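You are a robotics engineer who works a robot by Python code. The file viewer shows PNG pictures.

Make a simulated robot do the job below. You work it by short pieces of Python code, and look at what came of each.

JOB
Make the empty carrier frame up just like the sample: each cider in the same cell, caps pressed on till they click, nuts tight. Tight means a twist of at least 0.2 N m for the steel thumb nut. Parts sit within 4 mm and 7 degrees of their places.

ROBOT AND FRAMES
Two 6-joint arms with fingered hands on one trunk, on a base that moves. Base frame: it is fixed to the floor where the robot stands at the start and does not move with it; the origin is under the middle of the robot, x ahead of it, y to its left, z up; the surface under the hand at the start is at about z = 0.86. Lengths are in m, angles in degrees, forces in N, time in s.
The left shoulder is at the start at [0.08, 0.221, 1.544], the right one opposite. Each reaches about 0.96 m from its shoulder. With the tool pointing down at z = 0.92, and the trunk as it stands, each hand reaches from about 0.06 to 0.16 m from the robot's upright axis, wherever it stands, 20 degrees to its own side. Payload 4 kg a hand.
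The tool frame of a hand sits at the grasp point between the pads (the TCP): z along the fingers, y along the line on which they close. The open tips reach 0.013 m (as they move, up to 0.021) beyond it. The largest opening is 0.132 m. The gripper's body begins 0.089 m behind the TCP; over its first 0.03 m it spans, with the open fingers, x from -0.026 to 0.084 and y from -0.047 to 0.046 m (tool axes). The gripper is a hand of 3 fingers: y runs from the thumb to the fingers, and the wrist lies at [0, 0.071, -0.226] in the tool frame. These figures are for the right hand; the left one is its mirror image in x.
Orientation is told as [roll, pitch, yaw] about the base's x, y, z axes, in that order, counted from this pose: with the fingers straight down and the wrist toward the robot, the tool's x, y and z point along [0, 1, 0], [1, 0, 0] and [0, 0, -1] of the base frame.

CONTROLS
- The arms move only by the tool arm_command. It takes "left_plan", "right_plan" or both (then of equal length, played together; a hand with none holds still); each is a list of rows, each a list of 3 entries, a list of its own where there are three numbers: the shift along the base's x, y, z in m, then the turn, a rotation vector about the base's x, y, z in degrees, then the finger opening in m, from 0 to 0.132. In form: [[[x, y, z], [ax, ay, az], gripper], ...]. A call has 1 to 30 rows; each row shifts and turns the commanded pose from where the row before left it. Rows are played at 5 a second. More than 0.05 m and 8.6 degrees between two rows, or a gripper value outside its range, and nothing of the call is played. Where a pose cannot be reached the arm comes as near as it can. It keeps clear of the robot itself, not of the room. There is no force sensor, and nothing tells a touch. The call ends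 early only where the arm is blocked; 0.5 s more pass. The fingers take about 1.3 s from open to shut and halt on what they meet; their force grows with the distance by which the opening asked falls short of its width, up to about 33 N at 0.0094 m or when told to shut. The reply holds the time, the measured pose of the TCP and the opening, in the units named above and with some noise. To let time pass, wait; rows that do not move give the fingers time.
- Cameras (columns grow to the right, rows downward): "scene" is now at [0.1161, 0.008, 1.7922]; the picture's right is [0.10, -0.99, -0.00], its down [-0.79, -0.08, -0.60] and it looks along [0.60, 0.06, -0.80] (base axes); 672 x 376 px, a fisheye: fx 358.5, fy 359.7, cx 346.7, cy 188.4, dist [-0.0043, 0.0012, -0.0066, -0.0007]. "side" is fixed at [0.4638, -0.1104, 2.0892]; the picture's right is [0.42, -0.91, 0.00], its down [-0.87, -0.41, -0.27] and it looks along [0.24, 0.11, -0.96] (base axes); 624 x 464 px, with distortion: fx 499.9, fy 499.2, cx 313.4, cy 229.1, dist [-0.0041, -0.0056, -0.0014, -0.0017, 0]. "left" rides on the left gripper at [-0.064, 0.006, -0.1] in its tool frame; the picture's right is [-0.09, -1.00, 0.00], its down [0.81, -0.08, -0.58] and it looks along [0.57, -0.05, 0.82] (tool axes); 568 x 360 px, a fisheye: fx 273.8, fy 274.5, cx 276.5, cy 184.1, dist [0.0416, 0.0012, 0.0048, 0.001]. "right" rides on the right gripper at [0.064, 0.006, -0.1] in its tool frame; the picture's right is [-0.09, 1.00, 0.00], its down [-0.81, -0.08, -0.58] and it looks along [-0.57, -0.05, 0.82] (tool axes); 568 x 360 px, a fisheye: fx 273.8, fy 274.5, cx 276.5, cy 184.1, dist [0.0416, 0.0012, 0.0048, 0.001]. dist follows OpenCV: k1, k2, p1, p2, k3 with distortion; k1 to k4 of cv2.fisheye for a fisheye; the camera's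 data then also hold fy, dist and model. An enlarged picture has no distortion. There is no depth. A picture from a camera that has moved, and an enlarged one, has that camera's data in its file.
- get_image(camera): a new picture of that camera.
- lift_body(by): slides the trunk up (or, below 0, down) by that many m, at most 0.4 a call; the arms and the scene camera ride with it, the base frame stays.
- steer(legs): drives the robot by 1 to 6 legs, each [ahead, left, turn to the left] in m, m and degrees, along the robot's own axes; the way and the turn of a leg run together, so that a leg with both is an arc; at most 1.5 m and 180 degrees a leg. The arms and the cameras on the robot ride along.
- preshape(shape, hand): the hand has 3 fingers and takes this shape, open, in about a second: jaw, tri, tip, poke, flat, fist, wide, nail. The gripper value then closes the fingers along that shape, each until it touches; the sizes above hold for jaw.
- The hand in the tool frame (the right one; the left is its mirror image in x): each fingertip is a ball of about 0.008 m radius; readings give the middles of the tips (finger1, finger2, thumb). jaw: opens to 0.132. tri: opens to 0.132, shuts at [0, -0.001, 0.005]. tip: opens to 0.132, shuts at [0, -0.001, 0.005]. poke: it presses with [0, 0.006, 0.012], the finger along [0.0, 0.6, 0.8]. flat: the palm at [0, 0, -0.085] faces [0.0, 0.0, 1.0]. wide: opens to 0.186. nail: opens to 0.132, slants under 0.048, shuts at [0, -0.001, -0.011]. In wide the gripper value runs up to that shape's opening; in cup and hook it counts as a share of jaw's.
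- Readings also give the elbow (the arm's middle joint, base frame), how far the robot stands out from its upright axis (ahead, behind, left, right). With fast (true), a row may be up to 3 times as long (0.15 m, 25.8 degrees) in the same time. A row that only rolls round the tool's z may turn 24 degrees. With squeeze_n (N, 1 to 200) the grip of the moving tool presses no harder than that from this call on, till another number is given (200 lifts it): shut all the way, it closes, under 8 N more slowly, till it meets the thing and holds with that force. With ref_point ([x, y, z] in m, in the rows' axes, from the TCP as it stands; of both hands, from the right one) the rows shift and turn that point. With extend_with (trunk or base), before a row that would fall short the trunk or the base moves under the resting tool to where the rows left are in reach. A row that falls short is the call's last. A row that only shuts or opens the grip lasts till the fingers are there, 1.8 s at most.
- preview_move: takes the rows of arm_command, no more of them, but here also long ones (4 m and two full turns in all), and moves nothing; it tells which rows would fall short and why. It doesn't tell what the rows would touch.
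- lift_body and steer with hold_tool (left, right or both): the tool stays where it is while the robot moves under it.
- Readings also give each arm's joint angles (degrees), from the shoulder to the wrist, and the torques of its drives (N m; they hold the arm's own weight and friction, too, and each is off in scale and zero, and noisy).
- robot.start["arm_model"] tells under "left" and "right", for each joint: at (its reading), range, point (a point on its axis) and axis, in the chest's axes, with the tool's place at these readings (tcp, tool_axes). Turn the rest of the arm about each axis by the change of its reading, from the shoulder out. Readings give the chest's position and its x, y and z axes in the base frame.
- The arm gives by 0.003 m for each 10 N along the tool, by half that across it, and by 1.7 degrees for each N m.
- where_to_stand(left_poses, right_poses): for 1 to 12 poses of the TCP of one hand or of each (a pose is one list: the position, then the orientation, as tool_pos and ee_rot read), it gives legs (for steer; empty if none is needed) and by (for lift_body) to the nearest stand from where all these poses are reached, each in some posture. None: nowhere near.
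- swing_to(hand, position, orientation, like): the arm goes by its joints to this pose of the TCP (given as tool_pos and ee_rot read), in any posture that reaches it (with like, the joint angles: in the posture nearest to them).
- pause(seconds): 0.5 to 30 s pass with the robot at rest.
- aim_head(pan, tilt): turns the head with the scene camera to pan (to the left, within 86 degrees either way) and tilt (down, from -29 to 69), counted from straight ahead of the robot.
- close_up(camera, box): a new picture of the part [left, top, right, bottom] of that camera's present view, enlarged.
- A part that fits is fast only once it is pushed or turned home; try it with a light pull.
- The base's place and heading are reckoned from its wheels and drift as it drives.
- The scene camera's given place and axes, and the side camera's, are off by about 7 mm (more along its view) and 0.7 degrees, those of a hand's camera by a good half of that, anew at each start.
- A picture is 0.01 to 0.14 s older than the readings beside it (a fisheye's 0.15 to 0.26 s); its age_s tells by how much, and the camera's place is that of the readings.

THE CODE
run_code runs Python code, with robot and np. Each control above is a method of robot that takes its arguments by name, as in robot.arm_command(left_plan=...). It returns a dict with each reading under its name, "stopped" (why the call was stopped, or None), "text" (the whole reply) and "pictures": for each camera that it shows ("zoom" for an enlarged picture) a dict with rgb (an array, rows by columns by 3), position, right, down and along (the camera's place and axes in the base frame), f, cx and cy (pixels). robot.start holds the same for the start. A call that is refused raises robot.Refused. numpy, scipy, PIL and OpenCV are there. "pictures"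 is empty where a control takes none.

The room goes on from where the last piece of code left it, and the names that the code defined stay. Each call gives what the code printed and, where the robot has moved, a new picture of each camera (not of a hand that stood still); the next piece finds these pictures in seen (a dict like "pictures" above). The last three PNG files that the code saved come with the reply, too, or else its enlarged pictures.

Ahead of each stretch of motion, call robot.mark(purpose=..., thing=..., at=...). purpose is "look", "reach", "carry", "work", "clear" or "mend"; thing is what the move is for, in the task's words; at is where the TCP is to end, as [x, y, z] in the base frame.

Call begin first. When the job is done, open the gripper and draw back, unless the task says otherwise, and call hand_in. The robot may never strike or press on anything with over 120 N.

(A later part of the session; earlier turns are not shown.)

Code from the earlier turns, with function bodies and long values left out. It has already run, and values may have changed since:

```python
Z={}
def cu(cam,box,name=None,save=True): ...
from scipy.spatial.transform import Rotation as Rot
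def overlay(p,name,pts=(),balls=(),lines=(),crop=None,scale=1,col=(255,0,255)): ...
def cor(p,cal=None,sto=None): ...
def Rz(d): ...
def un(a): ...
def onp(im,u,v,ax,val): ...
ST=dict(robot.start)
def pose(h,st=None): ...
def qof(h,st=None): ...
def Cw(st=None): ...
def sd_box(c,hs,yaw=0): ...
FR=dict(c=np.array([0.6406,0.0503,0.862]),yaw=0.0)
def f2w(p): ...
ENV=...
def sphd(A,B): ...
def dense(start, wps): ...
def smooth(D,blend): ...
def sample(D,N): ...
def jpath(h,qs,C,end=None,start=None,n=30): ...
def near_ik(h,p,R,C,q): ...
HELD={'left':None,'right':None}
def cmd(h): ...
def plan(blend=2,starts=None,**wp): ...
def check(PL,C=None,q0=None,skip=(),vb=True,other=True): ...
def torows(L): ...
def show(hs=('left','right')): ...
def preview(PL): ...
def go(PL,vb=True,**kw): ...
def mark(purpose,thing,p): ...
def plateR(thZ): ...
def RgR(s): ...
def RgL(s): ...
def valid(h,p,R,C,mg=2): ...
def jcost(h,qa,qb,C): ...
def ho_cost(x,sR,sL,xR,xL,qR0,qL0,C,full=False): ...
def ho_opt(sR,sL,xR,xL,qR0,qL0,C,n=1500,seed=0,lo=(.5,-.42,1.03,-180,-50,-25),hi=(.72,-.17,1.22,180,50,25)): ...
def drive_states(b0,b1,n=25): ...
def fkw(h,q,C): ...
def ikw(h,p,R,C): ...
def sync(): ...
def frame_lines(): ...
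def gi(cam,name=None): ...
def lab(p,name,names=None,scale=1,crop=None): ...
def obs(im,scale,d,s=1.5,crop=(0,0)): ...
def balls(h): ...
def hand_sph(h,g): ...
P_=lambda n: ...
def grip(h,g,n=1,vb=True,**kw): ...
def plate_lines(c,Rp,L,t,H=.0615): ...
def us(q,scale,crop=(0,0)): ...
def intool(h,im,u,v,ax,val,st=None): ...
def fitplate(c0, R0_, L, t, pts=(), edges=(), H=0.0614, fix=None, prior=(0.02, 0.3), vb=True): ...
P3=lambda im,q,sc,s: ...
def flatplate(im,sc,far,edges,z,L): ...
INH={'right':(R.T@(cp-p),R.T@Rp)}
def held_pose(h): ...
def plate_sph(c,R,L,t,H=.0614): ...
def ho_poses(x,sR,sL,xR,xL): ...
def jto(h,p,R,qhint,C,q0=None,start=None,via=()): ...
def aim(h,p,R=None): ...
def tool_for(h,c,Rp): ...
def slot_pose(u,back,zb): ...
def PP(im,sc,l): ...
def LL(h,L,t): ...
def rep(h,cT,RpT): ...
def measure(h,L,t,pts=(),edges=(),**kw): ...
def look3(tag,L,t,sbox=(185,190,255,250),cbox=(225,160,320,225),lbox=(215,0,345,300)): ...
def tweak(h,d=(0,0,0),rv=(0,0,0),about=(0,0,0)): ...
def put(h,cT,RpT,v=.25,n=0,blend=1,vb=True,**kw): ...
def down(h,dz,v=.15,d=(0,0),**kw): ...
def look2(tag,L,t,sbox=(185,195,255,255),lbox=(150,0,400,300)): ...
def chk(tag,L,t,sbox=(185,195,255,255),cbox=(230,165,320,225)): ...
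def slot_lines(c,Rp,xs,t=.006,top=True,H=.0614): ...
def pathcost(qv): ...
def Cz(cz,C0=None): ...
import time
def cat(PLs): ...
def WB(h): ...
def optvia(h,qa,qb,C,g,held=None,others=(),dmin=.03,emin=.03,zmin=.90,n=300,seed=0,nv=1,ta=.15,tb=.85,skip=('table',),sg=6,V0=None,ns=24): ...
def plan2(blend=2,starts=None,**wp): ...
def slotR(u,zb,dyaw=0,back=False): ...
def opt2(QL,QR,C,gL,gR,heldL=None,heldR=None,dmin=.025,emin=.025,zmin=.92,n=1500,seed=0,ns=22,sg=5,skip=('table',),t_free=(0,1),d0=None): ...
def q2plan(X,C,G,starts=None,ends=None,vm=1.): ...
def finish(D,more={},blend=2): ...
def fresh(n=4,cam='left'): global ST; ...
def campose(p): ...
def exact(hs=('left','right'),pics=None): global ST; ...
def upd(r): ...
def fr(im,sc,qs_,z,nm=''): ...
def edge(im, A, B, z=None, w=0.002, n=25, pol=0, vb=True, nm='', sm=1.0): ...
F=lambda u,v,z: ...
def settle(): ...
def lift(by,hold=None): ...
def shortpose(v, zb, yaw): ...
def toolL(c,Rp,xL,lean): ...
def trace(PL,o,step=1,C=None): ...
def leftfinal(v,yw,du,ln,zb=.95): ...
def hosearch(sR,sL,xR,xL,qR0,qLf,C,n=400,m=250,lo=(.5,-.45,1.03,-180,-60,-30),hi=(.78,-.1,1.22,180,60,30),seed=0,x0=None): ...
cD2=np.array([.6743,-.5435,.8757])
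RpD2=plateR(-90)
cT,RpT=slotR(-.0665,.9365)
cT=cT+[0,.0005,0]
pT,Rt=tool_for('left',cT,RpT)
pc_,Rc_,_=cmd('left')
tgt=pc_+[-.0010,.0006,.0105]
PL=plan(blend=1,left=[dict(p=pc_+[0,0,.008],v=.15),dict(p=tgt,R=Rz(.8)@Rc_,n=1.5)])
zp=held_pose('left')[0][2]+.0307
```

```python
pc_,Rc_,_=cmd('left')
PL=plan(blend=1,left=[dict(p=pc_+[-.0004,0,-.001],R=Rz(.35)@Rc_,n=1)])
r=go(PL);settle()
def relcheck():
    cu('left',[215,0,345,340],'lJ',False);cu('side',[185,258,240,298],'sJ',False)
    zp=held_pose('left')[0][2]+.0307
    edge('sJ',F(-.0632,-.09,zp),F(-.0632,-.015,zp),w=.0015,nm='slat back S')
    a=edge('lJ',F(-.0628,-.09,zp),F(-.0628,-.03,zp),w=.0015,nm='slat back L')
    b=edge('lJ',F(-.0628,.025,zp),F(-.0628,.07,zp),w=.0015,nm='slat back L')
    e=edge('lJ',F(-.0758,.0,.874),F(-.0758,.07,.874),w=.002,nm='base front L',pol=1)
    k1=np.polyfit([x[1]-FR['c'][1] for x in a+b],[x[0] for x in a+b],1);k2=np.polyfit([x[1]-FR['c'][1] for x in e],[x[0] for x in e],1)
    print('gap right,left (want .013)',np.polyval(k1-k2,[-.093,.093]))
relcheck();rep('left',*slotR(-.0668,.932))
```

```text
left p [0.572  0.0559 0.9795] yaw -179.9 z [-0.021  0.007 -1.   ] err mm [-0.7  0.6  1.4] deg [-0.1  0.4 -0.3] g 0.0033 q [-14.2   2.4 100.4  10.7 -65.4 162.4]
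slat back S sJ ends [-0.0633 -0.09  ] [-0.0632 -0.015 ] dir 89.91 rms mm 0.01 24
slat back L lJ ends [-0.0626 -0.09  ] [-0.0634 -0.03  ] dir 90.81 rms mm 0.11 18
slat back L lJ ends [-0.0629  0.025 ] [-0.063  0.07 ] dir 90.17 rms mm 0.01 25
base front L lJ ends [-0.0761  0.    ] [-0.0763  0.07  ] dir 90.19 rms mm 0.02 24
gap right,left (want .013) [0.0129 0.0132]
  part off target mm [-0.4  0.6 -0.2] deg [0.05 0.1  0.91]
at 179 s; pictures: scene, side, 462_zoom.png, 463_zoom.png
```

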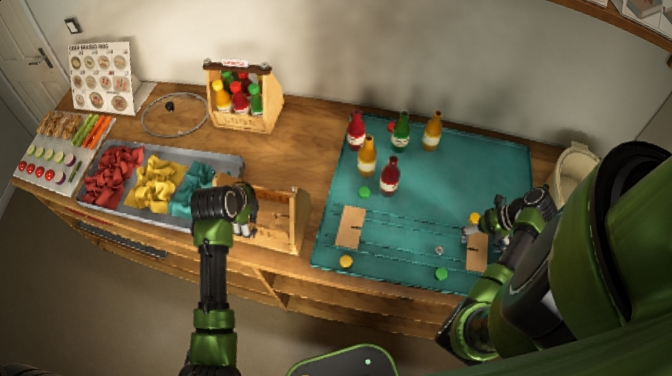

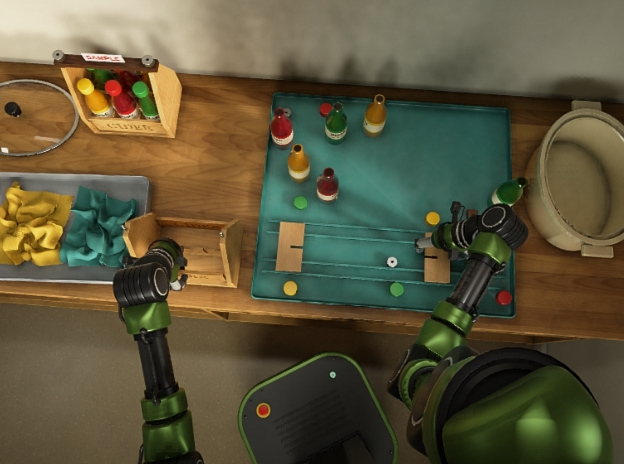

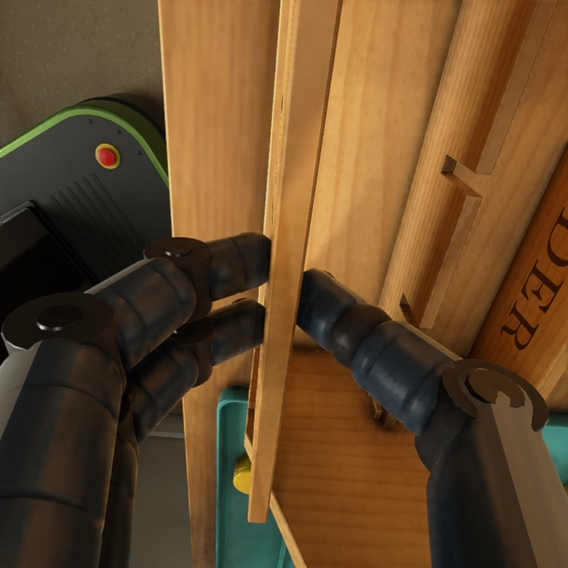

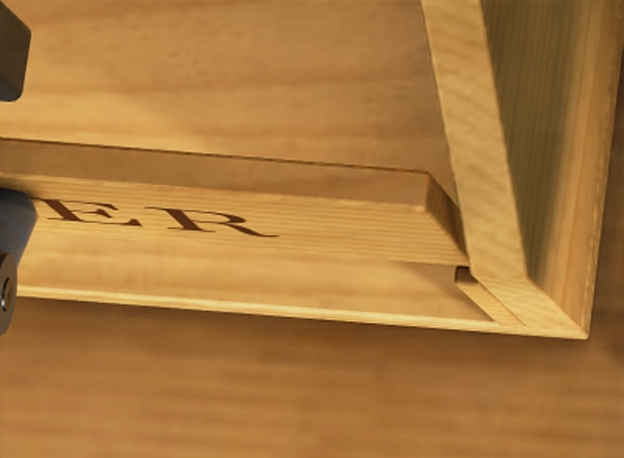

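```python
mark('carry','front slat',cmd('left')[0]+[0,0,-.0595])
r=down('left',.011,v=.12)
ez=(pose('left')[0]-cmd('left')[0])[2]
if ez<.0032:
    r=down('left',.0485,v=.2);settle();show(['left'])
rep('left',*slotR(-.0668,.8745))
cu('left',[215,0,345,340],'lK',False);overlay(cor(Z['lK']),'o1',lines=LL('left',.189,.008),scale=1.7,col=(0,255,255))
cu('side',[185,258,240,298],'sK',False);overlay(cor(Z['sK']),'o2',lines=plate_lines(*slotR(-.0668,.8745),.189,.008),scale=1.5,col=(0,255,255))
cu('scene',[215,205,305,262],'cK',False);overlay(cor(Z['cK']),'o3',lines=plate_lines(*slotR(-.0668,.8745),.189,.008),scale=1.5,col=(0,255,255))
```

```text
left p [0.5711 0.0563 0.9684] yaw -179.8 z [-0.023  0.01  -1.   ] err mm [-1.7  1.   1.2] deg [ 0.1  0.5 -0.3] g 0.0033 q [-14.2   2.4  98.5  10.9 -63.5 161.9]
left p [0.5715 0.0558 0.9224] yaw -179.8 z [-0.019  0.01  -1.   ] err mm [-1.2  0.6  3.7] deg [ 0.1  0.3 -0.2] g 0.0038 q [-14.1   2.2  90.9  11.9 -55.8 160. ]
left p [0.5719 0.0559 0.9223] yaw -179.8 z [-0.019  0.01  -1.   ] err mm [-0.9  0.6  3.6] deg [ 0.1  0.3 -0.2] g 0.0038 q [-14.1   2.3  90.9  11.9 -55.9 160. ]
  part off target mm [-0.4  0.6  0. ] deg [0.16 0.01 0.96]
at 182 s; pictures: scene, left, side, o1.png, o2.png, o3.png
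```

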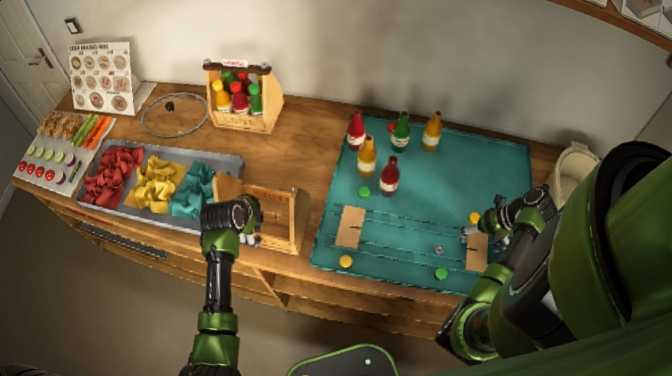

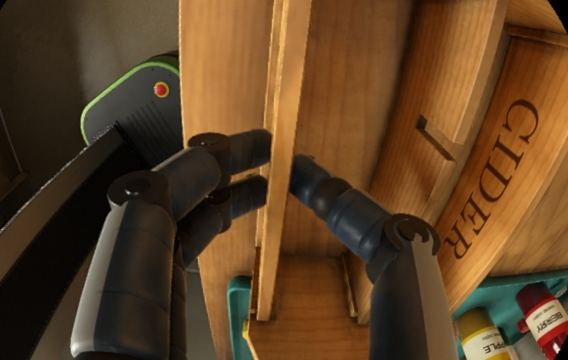

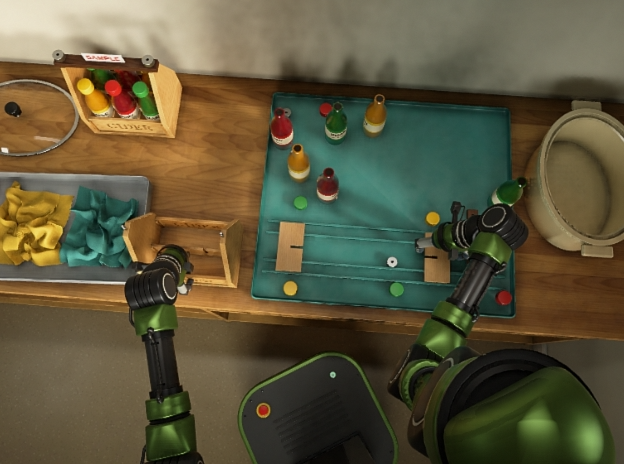

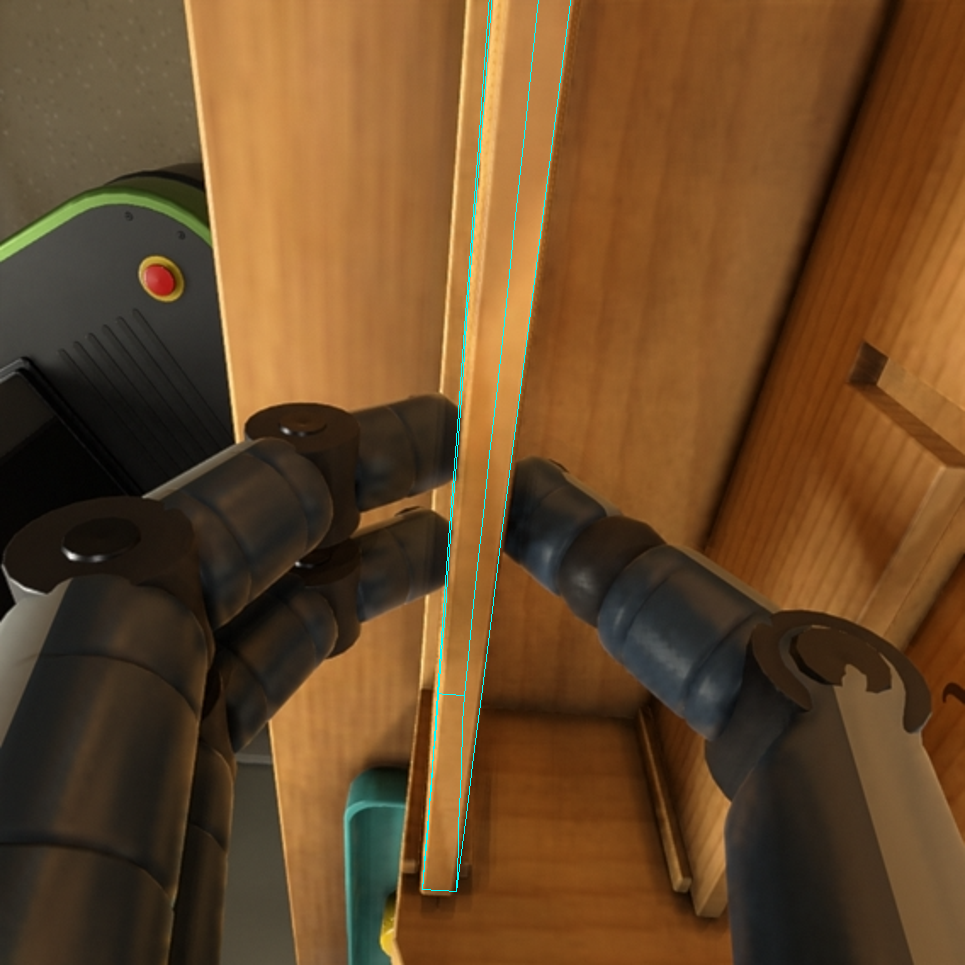

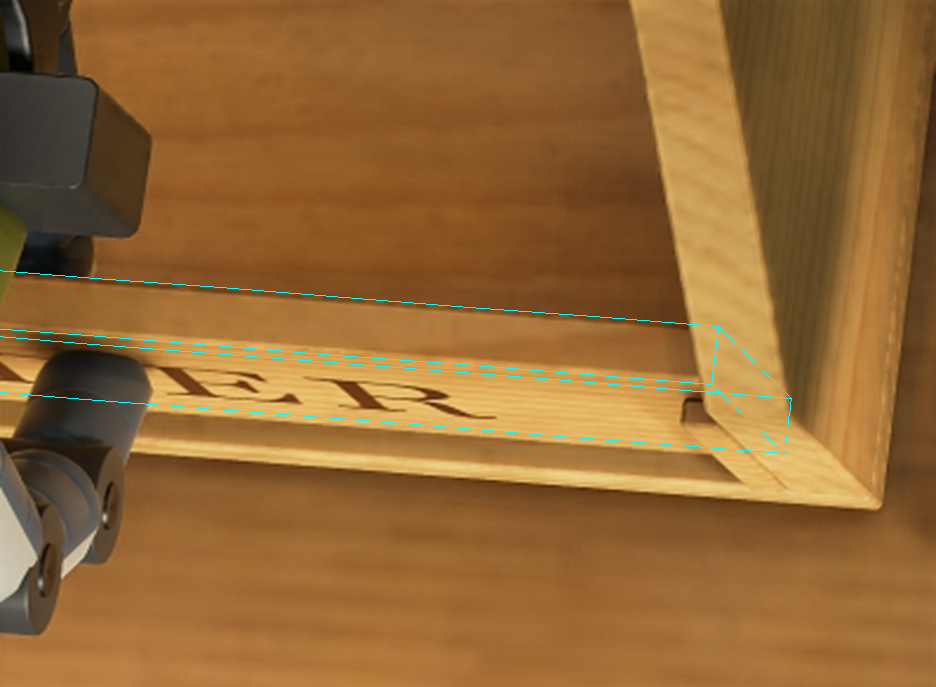

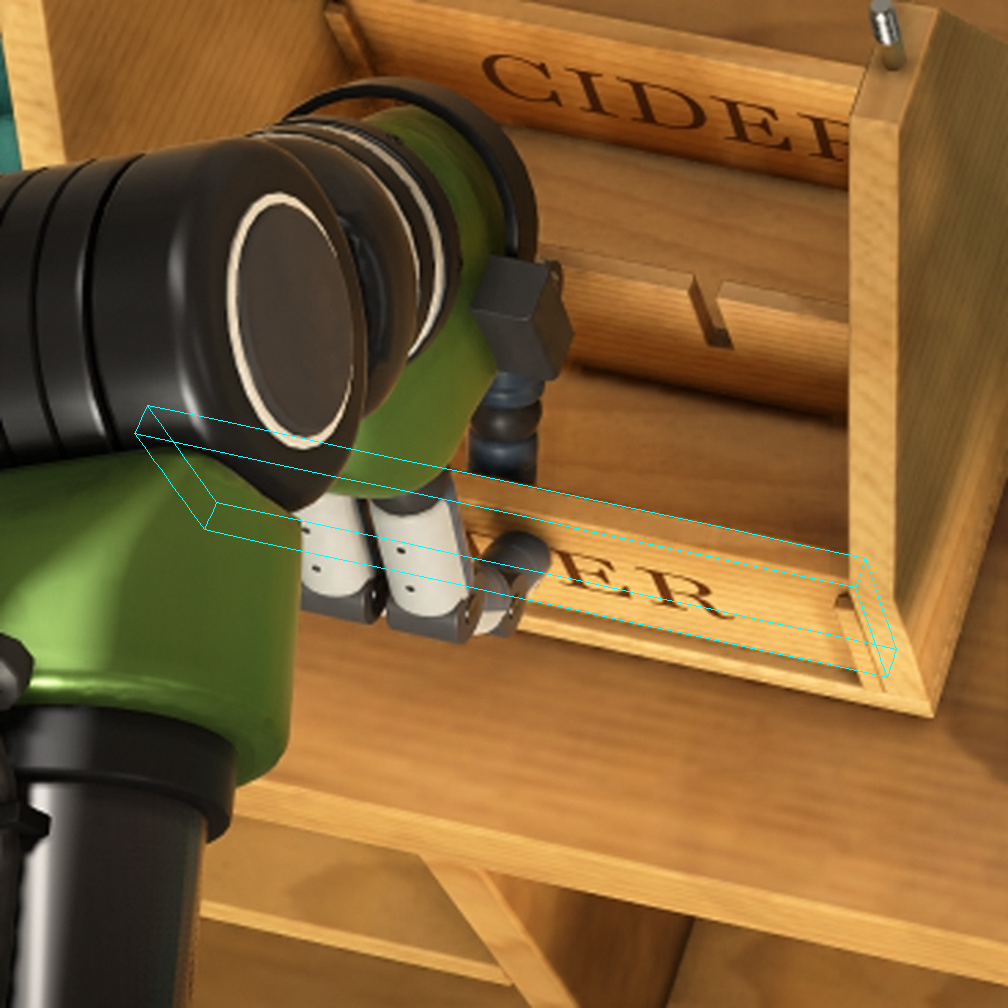

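```python
ENV['slatF']=sd_box(f2w([-.0668,0,.0425]),(.004,.0945,.0312))
cu('right',[190,30,370,260],'rV',False)
overlay(cor(Z['rV']),'o1',lines=plate_lines(cD2,RpD2,.1235,.006)+slot_lines(cD2,RpD2,[0],top=False),scale=1.7,col=(0,255,255))
```

```text
at 182 s; pictures: o1.png
```

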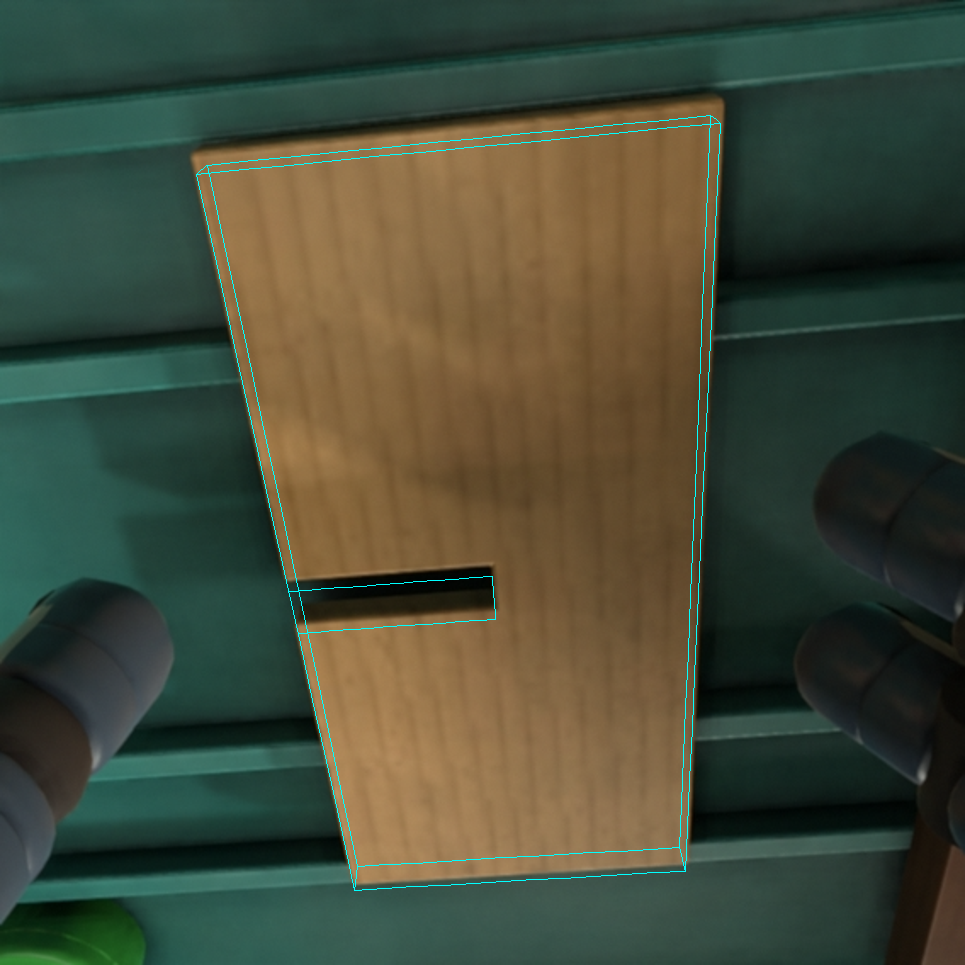

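```python
P4=[onp('rV',*us(q,1.7),2,.8787) for q in((191,155),(724,102),(354,884),(687,866))];print(P4)
print([onp('rV',*us(q,1.7),2,.8727).round(4) for q in((0,403),(238,382),(715,338),(964,321),(100,758),(700,718))])
print([onp('rV',*us(q,1.7),2,.8787).round(4) for q in((288,581),(297,625),(494,565),(496,610))])
cD2=np.mean(P4,0);cD2[2]=.8757;print(cD2,np.linalg.norm(P4[0]-P4[2]),np.linalg.norm(P4[1]-P4[3]),np.linalg.norm(P4[0]-P4[1]))
ax=un(P4[0]+P4[1]-P4[2]-P4[3]);print(np.degrees(np.arctan2(ax[1],ax[0])))
```

```text
[array([ 0.7381, -0.5126,  0.8787]), array([ 0.7382, -0.5745,  0.8787]), array([ 0.6142, -0.5129,  0.8787]), array([ 0.6139, -0.5745,  0.8787])]
[array([ 0.7086, -0.4765,  0.8727]), array([ 0.7087, -0.5106,  0.8727]), array([ 0.7091, -0.5761,  0.8727]), array([ 0.7085, -0.609 ,  0.8727]), array([ 0.6434, -0.4714,  0.8727]), array([ 0.6436, -0.5767,  0.8727])]
[array([ 0.6799, -0.513 ,  0.8787]), array([ 0.672 , -0.5129,  0.8787]), array([ 0.68  , -0.5439,  0.8787]), array([ 0.6722, -0.5437,  0.8787])]
[ 0.6761 -0.5436  0.8757] 0.12394125365474644 0.12430791866855008 0.06193803581053882
0.07961923524974708
at 182 s; pictures: none, as the robot has not moved
```

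```python
RpD2=plateR(-89.9)
pgR=cD2+RpD2@[-.011,0,0];pgR[2]=.8802;RgR_=RpD2@RgR(1)
HELD['left']=None
PL=plan2(blend=1.5,right=[dict(**aim('right',pgR+[0,0,.008],RgR_),v=.35),dict(**aim('right',pgR,RgR_),v=.2)],left=[dict(g=.028,n=4)])
mark('reach','short divider',pgR)
r=go(PL,squeeze_n=200)
r=grip('right',0,squeeze_n=15)
p,R=pose('right');INH['right']=(R.T@(cD2-p),R.T@RpD2);print(INH['right'][0]);HELD['right']=plate_sph(*INH['right'],.124,.006)
cu('right',[180,0,380,290],'rW',False)
overlay(cor(Z['rW']),'o1',lines=plate_lines(cD2,RpD2,.124,.006)+slot_lines(cD2,RpD2,[0],top=False),scale=1.7,col=(0,255,255))
```

```text
right p [ 0.6886 -0.5447  0.8784] yaw -90.1 z [-0.001 -0.003 -1.   ] err mm [ 0.7 -0.4 -2. ] deg [-0.   0.2 -0. ] g 0.0783 q [  58.3    0.4   85.6   35.9 -103.9   65.7]
left p [0.5707 0.0569 0.9194] yaw -179.8 z [-0.022  0.009 -1.   ] err mm [-2.   1.6  0.7] deg [ 0.1  0.4 -0.2] g 0.0267 q [-14.1   2.2  90.6  11.9 -55.6 159.9]
right p [ 0.6889 -0.5448  0.8783] yaw -90.1 z [-0.    -0.003 -1.   ] err mm [ 0.9 -0.5 -2.1] deg [-0.   0.2 -0. ] g 0.0573 q [  58.3    0.4   85.6   35.9 -103.9   65.7]
  tips [[0.0118, 0.0367, 0.0056], [-0.0118, 0.038, 0.0056], [-0.0003, -0.0368, 0.0029]]
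[-0.0128 -0.0011  0.0026]
at 186 s; pictures: scene, right, left, side, o1.png
```

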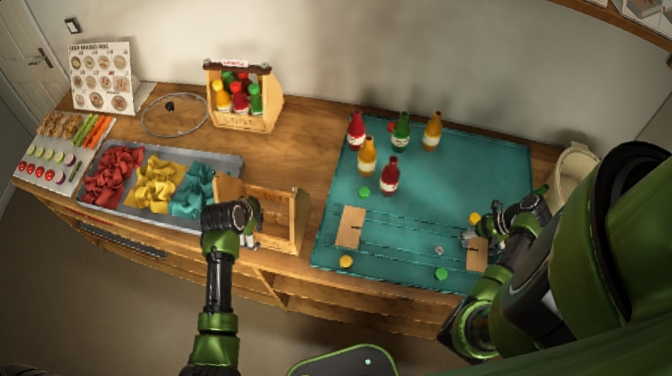

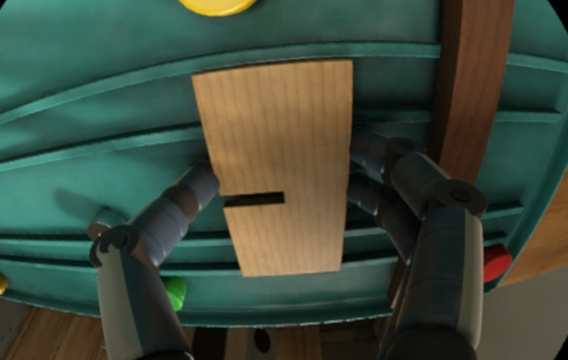

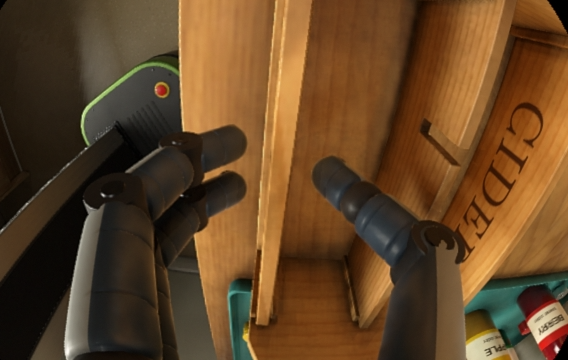

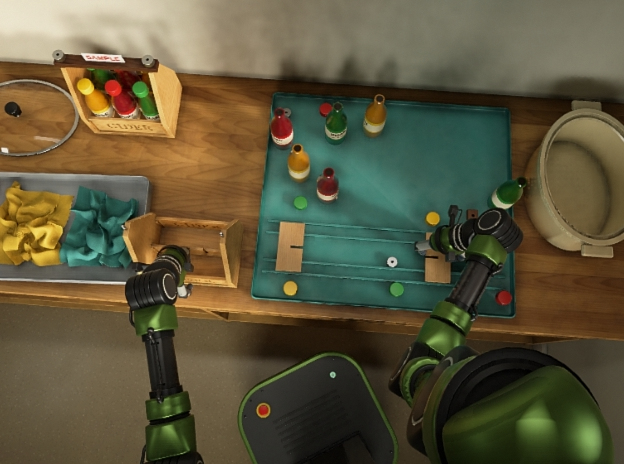

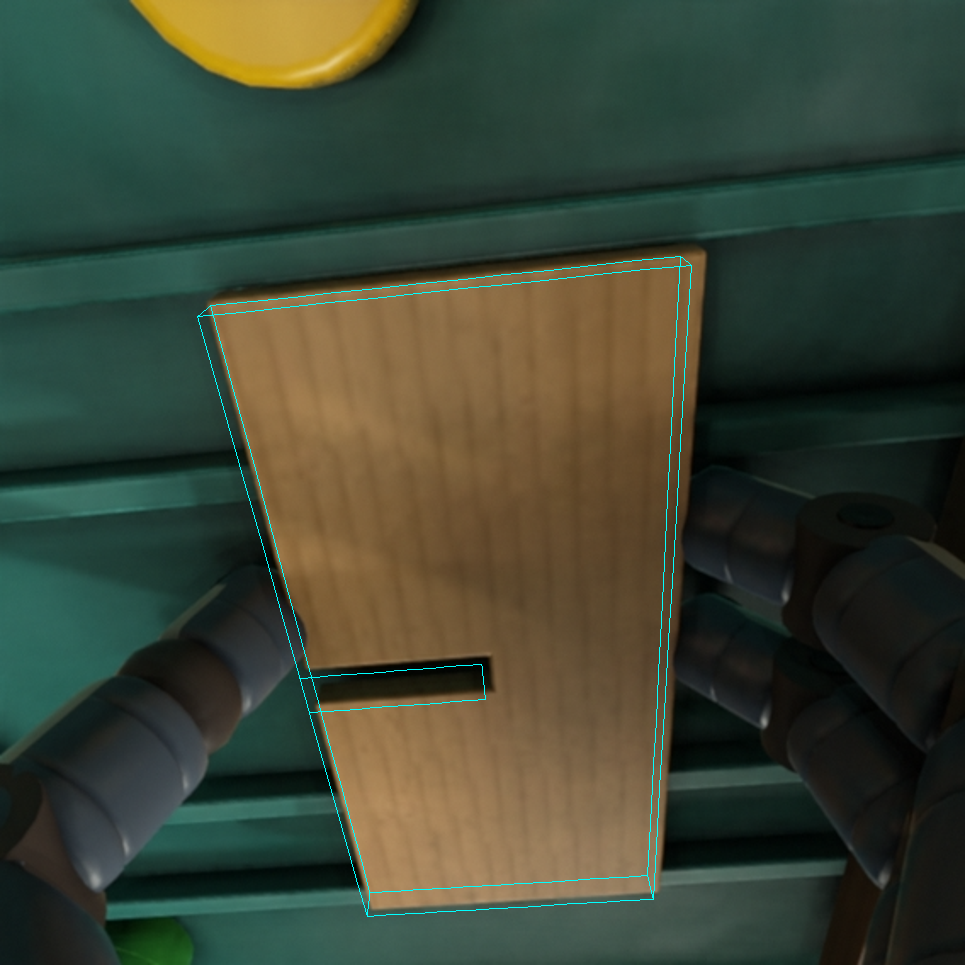

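```python
pts=PP('rW',1.7,[((208,303),(-1,-1,-1)),((706,252),(-1,-1,1)),((371,910),(1,-1,-1)),((660,893),(1,-1,1)),((492,656),(-.0039,-1,0.0)),((494,691),(.0039,-1,0.0))])
c,Rp=measure('right',.124,.006,pts=pts,prior=(.002,.02),H=.0618)
sync();C=Cw()
LEAN=15.;xR=INH['right'][0][0];xL=.034
qLf,_=leftfinal(.033,90,-.034,15)
x,I=hosearch(1,-1,xR,xL,qof('right'),qLf,C,n=150,m=300,lo=(.62,-.42,1.04,-90,-50,-25),hi=(.76,-.2,1.16,-40,0,25),x0=[.72,-.36,1.04,-67,-31,4])
print(x.round(3),I);HO4,HI4=x,I
(pR,RR),(pL,RL),RpH=ho_poses(HO4,1,-1,xR,xL)
pT,RTl=tool_for('right',HO4[:3],RpH)
pre=pL-RL[:,2]*.045
qRh=near_ik('right',pT,RTl,C,HI4['qR']);qLh=near_ik('left',pre,RL,C,HI4['qL']);print(qRh,qLh)
pl_,Rl_,_=cmd('left');pr_,Rr_,_=cmd('right')
upL=pl_+[0,0,.045];upR=pr_+[-.002,.003,.03]
qa=near_ik('left',upL,Rl_,C,qof('left'));qb=near_ik('right',upR,Rr_,C,qof('right'))
QL=[qa+(qLh-qa)*t+np.array([4,4,14,0,-22,-5])*w for t,w in((0,0),(.08,.8),(.3,1.1),(.65,.8),(.9,.3),(1,0))]
QR=[qb+(qRh-qb)*t+np.array([0,-3,8,0,0,0])*w for t,w in((0,0),(.25,1),(.5,1),(.75,1),(.95,.4),(1,0))]
t0=time.time();X=opt2(QL,QR,C,.03,.057,heldR=HELD['right'],n=800,ns=22,emin=.028,dmin=.03,sg=4,zmin=.90);print(time.time()-t0)
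def prefix(D,pre_):
    out=dict(D)
    E={h:dense(cmd(h),w) for h,w in pre_.items()};n=max(len(e) for e in E.values())
    for h,e in E.items():
        e=np.stack([np.interp(np.linspace(0,len(e)-1,n),np.arange(len(e)),e[:,k]) for k in range(8)],1)
        d=D[h].copy()
        if e[-1,3:7]@d[0,3:7]<0: d[:,3:7]*=-1
        out[h]=np.vstack([e[:-1],d])
    return out
D=q2plan(X,C,{'left':(.028,.034),'right':(0,0)},starts={'left':(upL,Rl_),'right':(upR,Rr_)},ends={'left':(pre,RL),'right':(pT,RTl)},vm=.85)
D=prefix(D,{'left':[dict(p=upL,v=.5)],'right':[dict(p=upR,v=.35)]})
PL=finish(D);o=check(PL,skip=('table',));trace(PL,o)
```

```text
res mm [-0.   0.   0.  -0.1  0.   0.  -0.1  0.   0.1  0.  -0.  -0.   0.2 -0.2 -0.2  0.   0.1 -0. ] sd [0.24 0.13 0.37 0.46 0.14 0.28]
in hand [-0.0115  0.0004  0.0031] turned by [-0.12  0.2   0.01]
[  0.755  -0.314   1.044 -64.093 -29.175   1.951] {'c': np.float64(24.9), 'cR': np.float64(9.2), 'cL': np.float64(10.1), 'd': 0.026, 'e': 0.043, 'qR': array([  -8.7312,    9.2798,   93.9169,  -21.4354, -106.0095,   99.314 ]), 'qL': array([-62.0786,  52.4934,  33.4701,  -4.6207, -68.9859, 138.6023]), 'f': [0.0075, 0.0075, 0.0082]}
[  -8.7721    9.2816   93.6332  -21.7152 -105.8119   99.4211] [-63.9934  54.6974  35.4824  -5.0847 -73.3488 140.24  ]
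cost 49.8 (0.033, np.float64(0.985), np.float64(17.4)) (0.028, np.float64(0.904), np.float64(13.4)) d [308. 300. 294. 289. 285. 280. 270. 257. 197. 141.  93.  68.  64.  42.  46.  63.  70.  49.  37.  32.  20.  16.]
48.73633098602295
left rows 22 margin (10.3, 3.0, 'j5') clear (0.0079, 'divL', 19, 0.0) maxstep 11 q [-64.  55.  35.  -5. -73. 140.]
right rows 22 margin (6.7, 17.0, 'j4') clear (0.0033, 'bR1', 34, 22.0) maxstep 8 q [  -9.    9.   94.  -22. -106.   99.]
arm-arm [ 0.0248  7.     53.     22.    ]
0 ('l', [0.573, 0.055, 0.919], '8 divL', 0.906) ('r', [0.688, -0.544, 0.88], '119 bG2', 0.868) [ 0.313 34.    64.   ]
1 ('l', [0.573, 0.055, 0.925], '10 slatF', 0.912) ('r', [0.688, -0.544, 0.884], '121 bG2', 0.872) [ 0.313 34.    64.   ]
2 ('l', [0.573, 0.055, 0.941], '10 slatF', 0.928) ('r', [0.687, -0.543, 0.895], '124 bG2', 0.883) [ 0.31 34.   64.  ]
3 ('l', [0.576, 0.053, 0.967], '23 slatF', 0.954) ('r', [0.687, -0.539, 0.909], '132 bG2', 0.896) [ 0.306 34.    64.   ]
4 ('l', [0.583, 0.048, 1.0], '39 wallL', 0.987) ('r', [0.691, -0.528, 0.92], '139 bG2', 0.907) [ 0.3 34.  64. ]
5 ('l', [0.592, 0.04, 1.037], '48 wallL', 1.023) ('r', [0.695, -0.512, 0.931], '151 bG2', 0.917) [ 0.292 34.    64.   ]
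6 ('l', [0.603, 0.035, 1.074], '65 wallR', 1.059) ('r', [0.697, -0.492, 0.942], '168 bG2', 0.928) [ 0.286 34.    64.   ]
7 ('l', [0.617, 0.024, 1.107], '58 wallR', 1.091) ('r', [0.697, -0.469, 0.956], '150 bR1', 0.939) [ 0.279 34.    64.   ]
8 ('l', [0.632, 0.0, 1.13], '40 wallR', 1.113) ('r', [0.695, -0.444, 0.97], '119 bR1', 0.951) [ 0.267 34.    64.   ]
9 ('l', [0.647, -0.032, 1.145], '35 wallR', 1.128) ('r', [0.691, -0.42, 0.982], '96 bR1', 0.961) [ 0.245 32.    28.   ]
10 ('l', [0.665, -0.063, 1.157], '50 wallR', 1.139) ('r', [0.683, -0.399, 0.989], '81 bR1', 0.966) [ 0.171 32.    28.   ]
11 ('l', [0.689, -0.091, 1.16], '64 wallR', 1.141) ('r', [0.673, -0.379, 0.991], '77 bR1', 0.967) [ 0.107 32.    28.   ]
12 ('l', [0.714, -0.119, 1.151], '79 wallR', 1.131) ('r', [0.664, -0.36, 0.993], '84 bR1', 0.969) [ 0.069 32.    28.   ]
13 ('l', [0.732, -0.151, 1.139], '104 wallR', 1.118) ('r', [0.656, -0.345, 0.996], '97 bR1', 0.969) [ 0.059  3.    28.   ]
14 ('l', [0.741, -0.187, 1.131], '100 bR1', 1.109) ('r', [0.652, -0.337, 0.996], '104 bR1', 0.968) [ 0.042 35.    28.   ]
15 ('l', [0.745, -0.225, 1.127], '86 bR1', 1.104) ('r', [0.651, -0.33, 0.993], '105 bR1', 0.961) [ 0.052  7.    29.   ]
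16 ('l', [0.743, -0.264, 1.123], '83 bR1', 1.1) ('r', [0.654, -0.321, 0.991], '82 wallR', 0.955) [ 0.071  7.    29.   ]
17 ('l', [0.737, -0.301, 1.119], '93 bR1', 1.095) ('r', [0.666, -0.308, 0.999], '65 wallR', 0.961) [0.064 7.    3.   ]
18 ('l', [0.731, -0.332, 1.112], '110 bR1', 1.089) ('r', [0.692, -0.297, 1.014], '59 bR1', 0.977) [0.049 7.    3.   ]
19 ('l', [0.728, -0.351, 1.105], '122 bR1', 1.082) ('r', [0.726, -0.297, 1.03], '33 bR1', 0.993) [ 0.038 15.    11.   ]
20 ('l', [0.726, -0.359, 1.099], '121 bR1', 1.075) ('r', [0.753, -0.303, 1.041], '11 bR1', 1.005) [ 0.027 15.    11.   ]
21 ('l', [0.725, -0.36, 1.096], '120 bR1', 1.072) ('r', [0.764, -0.306, 1.046], '3 bR1', 1.01) [ 0.025  7.    53.   ]
22 ('l', [0.725, -0.36, 1.096], '120 bR1', 1.072) ('r', [0.765, -0.306, 1.046], '3 bR1', 1.01) [ 0.025  7.    53.   ]
at 186 s; pictures: none, as the robot has not moved
```

```python
x,I=hosearch(1,-1,xR,xL,qof('right'),qLf,C,n=100,m=250,lo=(.62,-.42,1.05,-90,-50,-25),hi=(.71,-.32,1.16,-40,0,25),x0=[.70,-.34,1.06,-67,-31,4])
print(x.round(3),I);HO4,HI4=x,I
(pR,RR),(pL,RL),RpH=ho_poses(HO4,1,-1,xR,xL)
pT,RTl=tool_for('right',HO4[:3],RpH)
pre=pL-RL[:,2]*.045
qRh=near_ik('right',pT,RTl,C,HI4['qR']);qLh=near_ik('left',pre,RL,C,HI4['qL']);print(qRh,qLh)
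w=np.array([0,.1,.3,.6,.9,1])[:,None]
QL=X['left']+w*(qLh-X['left'][-1]);QR=[qb+(qRh-qb)*t for t in(0,.25,.5,.75,.95,1)]
t0=time.time();X=opt2(QL,QR,C,.03,.057,heldR=HELD['right'],n=800,ns=22,emin=.03,dmin=.03,sg=4,zmin=.90);print(time.time()-t0)
D=q2plan(X,C,{'left':(.028,.034),'right':(0,0)},starts={'left':(upL,Rl_),'right':(upR,Rr_)},ends={'left':(pre,RL),'right':(pT,RTl)},vm=.85)
D=prefix(D,{'left':[dict(p=upL,v=.5)],'right':[dict(p=upR,v=.35)]})
PL=finish(D);o=check(PL,skip=('table',));trace(PL,o)
```

```text
[  0.7    -0.32    1.05  -53.072  -9.326  -3.219] {'c': np.float64(28.3), 'cR': np.float64(12.3), 'cL': np.float64(9.7), 'd': 0.025, 'e': 0.065, 'qR': array([ -21.7186,   -0.4029,   95.1094,  -39.9923, -105.8026,   96.3114]), 'qL': array([-60.5065,  31.5999,  74.1688,   3.6503, -73.5489, 151.6363]), 'f': [0.0075, 0.0075, 0.0082]}
[ -21.6851   -0.4072   94.8303  -40.258  -105.5987   96.436 ] [-61.6383  33.6982  78.0171   2.9469 -79.424  153.0883]
cost 47.4 (0.043, np.float64(0.987), np.float64(16.6)) (0.048, np.float64(0.9), np.float64(13.2)) d [308. 301. 297. 293. 291. 288. 282. 273. 263. 211. 162. 125.  84.  54.  31.  34.  59.  68.  55.  38.  22.  15.]
46.76794648170471
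left rows 22 margin (8.1, 17.0, 'j5') clear (0.0079, 'divL', 19, 0.0) maxstep 9 q [-62.  34.  78.   3. -79. 153.]
right rows 22 margin (8.1, 3.0, 'j4') clear (0.0494, 'bR1', 29, 11.0) maxstep 8 q [ -22.   -0.   95.  -40. -106.   96.]
arm-arm [ 0.0248  7.     53.     22.    ]
0 ('l', [0.573, 0.055, 0.919], '8 divL', 0.906) ('r', [0.688, -0.544, 0.88], '119 bG2', 0.868) [ 0.313 34.    64.   ]
1 ('l', [0.573, 0.055, 0.925], '10 slatF', 0.912) ('r', [0.688, -0.544, 0.884], '121 bG2', 0.872) [ 0.313 34.    64.   ]
2 ('l', [0.573, 0.055, 0.941], '10 slatF', 0.928) ('r', [0.687, -0.543, 0.895], '124 bG2', 0.883) [ 0.31 34.   64.  ]
3 ('l', [0.574, 0.055, 0.968], '24 slatF', 0.955) ('r', [0.688, -0.538, 0.908], '132 bG2', 0.895) [ 0.306 34.    64.   ]
4 ('l', [0.577, 0.052, 1.002], '43 wallL', 0.989) ('r', [0.694, -0.528, 0.917], '138 bG2', 0.903) [ 0.301 34.    64.   ]
5 ('l', [0.58, 0.048, 1.041], '55 wallL', 1.027) ('r', [0.702, -0.512, 0.923], '149 bG2', 0.909) [ 0.295 34.    64.   ]
6 ('l', [0.584, 0.046, 1.077], '76 wallR', 1.062) ('r', [0.707, -0.492, 0.927], '167 bG2', 0.913) [ 0.291 34.    64.   ]
7 ('l', [0.591, 0.04, 1.104], '73 wallR', 1.089) ('r', [0.708, -0.468, 0.929], '133 bR1', 0.912) [ 0.286 34.    64.   ]
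8 ('l', [0.602, 0.023, 1.124], '60 wallR', 1.109) ('r', [0.708, -0.443, 0.93], '98 bR1', 0.911) [ 0.277 34.    64.   ]
9 ('l', [0.617, -0.003, 1.144], '45 wallR', 1.125) ('r', [0.707, -0.421, 0.935], '69 bR1', 0.913) [ 0.265 34.    64.   ]
10 ('l', [0.639, -0.027, 1.164], '53 wallR', 1.134) ('r', [0.702, -0.401, 0.94], '53 bR1', 0.917) [ 0.208 19.    28.   ]
11 ('l', [0.664, -0.051, 1.181], '70 wallR', 1.147) ('r', [0.695, -0.385, 0.946], '49 bR1', 0.921) [ 0.158 19.    28.   ]
12 ('l', [0.688, -0.079, 1.193], '87 wallR', 1.161) ('r', [0.688, -0.371, 0.951], '56 bR1', 0.926) [ 0.119 22.    28.   ]
13 ('l', [0.706, -0.112, 1.197], '106 wallR', 1.173) ('r', [0.683, -0.36, 0.958], '66 bR1', 0.929) [ 0.076  7.    28.   ]
14 ('l', [0.715, -0.149, 1.193], '124 wallR', 1.178) ('r', [0.684, -0.351, 0.966], '74 bR1', 0.932) [ 0.043  7.    28.   ]
15 ('l', [0.72, -0.187, 1.185], '145 wallR', 1.17) ('r', [0.688, -0.343, 0.975], '77 bR1', 0.939) [ 0.028  7.    28.   ]
16 ('l', [0.721, -0.225, 1.177], '145 bR1', 1.161) ('r', [0.694, -0.335, 0.987], '69 bR1', 0.947) [ 0.037  5.    28.   ]
17 ('l', [0.719, -0.263, 1.169], '139 bR1', 1.154) ('r', [0.698, -0.327, 0.999], '62 bR1', 0.956) [ 0.064 13.    28.   ]
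18 ('l', [0.711, -0.299, 1.16], '142 bR1', 1.145) ('r', [0.7, -0.322, 1.014], '59 bR1', 0.967) [ 0.064 35.    67.   ]
19 ('l', [0.698, -0.328, 1.145], '150 bR1', 1.13) ('r', [0.702, -0.317, 1.028], '59 bR1', 0.979) [ 0.052  7.    11.   ]
20 ('l', [0.683, -0.346, 1.127], '159 bR1', 1.111) ('r', [0.705, -0.313, 1.041], '61 bR1', 0.989) [ 0.032 15.    11.   ]
21 ('l', [0.674, -0.353, 1.115], '164 bR1', 1.098) ('r', [0.707, -0.311, 1.048], '60 bR1', 0.995) [ 0.026 15.    11.   ]
22 ('l', [0.672, -0.354, 1.112], '164 bR1', 1.096) ('r', [0.707, -0.311, 1.049], '60 bR1', 0.997) [ 0.025  7.    53.   ]
at 186 s; pictures: none, as the robot has not moved
```

```python
mark('carry','short divider',pT)
r=go(PL);settle()
print(ST['right_fingertips'])
c,Rp=held_pose('right')
cu('left',[130,0,430,300],'lU',False)
overlay(cor(Z['lU']),'o1',lines=LL('right',.124,.006)+slot_lines(c,Rp,[0],top=False),scale=1.7,col=(0,255,255))
cu('right',[130,0,430,300],'rU',False)
overlay(cor(Z['rU']),'o2',lines=LL('right',.124,.006)+slot_lines(c,Rp,[0],top=False),scale=1.6,col=(0,255,255))
cu('side',[120,205,250,295],'sU',False);overlay(cor(Z['sU']),'o3',scale=1.7)
```

```text
left p [ 0.6713 -0.3534  1.1126] yaw 126.9 z [ 0.064  0.254 -0.965] err mm [-0.8  0.2  0.3] deg [ 0.2  0.2 -0. ] g 0.0315 q [-62.   33.5  78.3   2.4 -79.8 153.3]
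right p [ 0.7075 -0.3106  1.0476] yaw -33.5 z [ 0.589 -0.792 -0.16 ] err mm [ 0.5  0.1 -1.8] deg [ 0.1  0.2 -0.2] g 0.0567 q [ -21.6   -0.4   94.6  -40.2 -105.4   96.8]
[[0.0118, 0.0367, 0.0056], [-0.0118, 0.038, 0.0056], [0.0005, -0.0369, 0.0031]]
at 191 s; pictures: scene, right, left, side, o1.png, o2.png, o3.png
```

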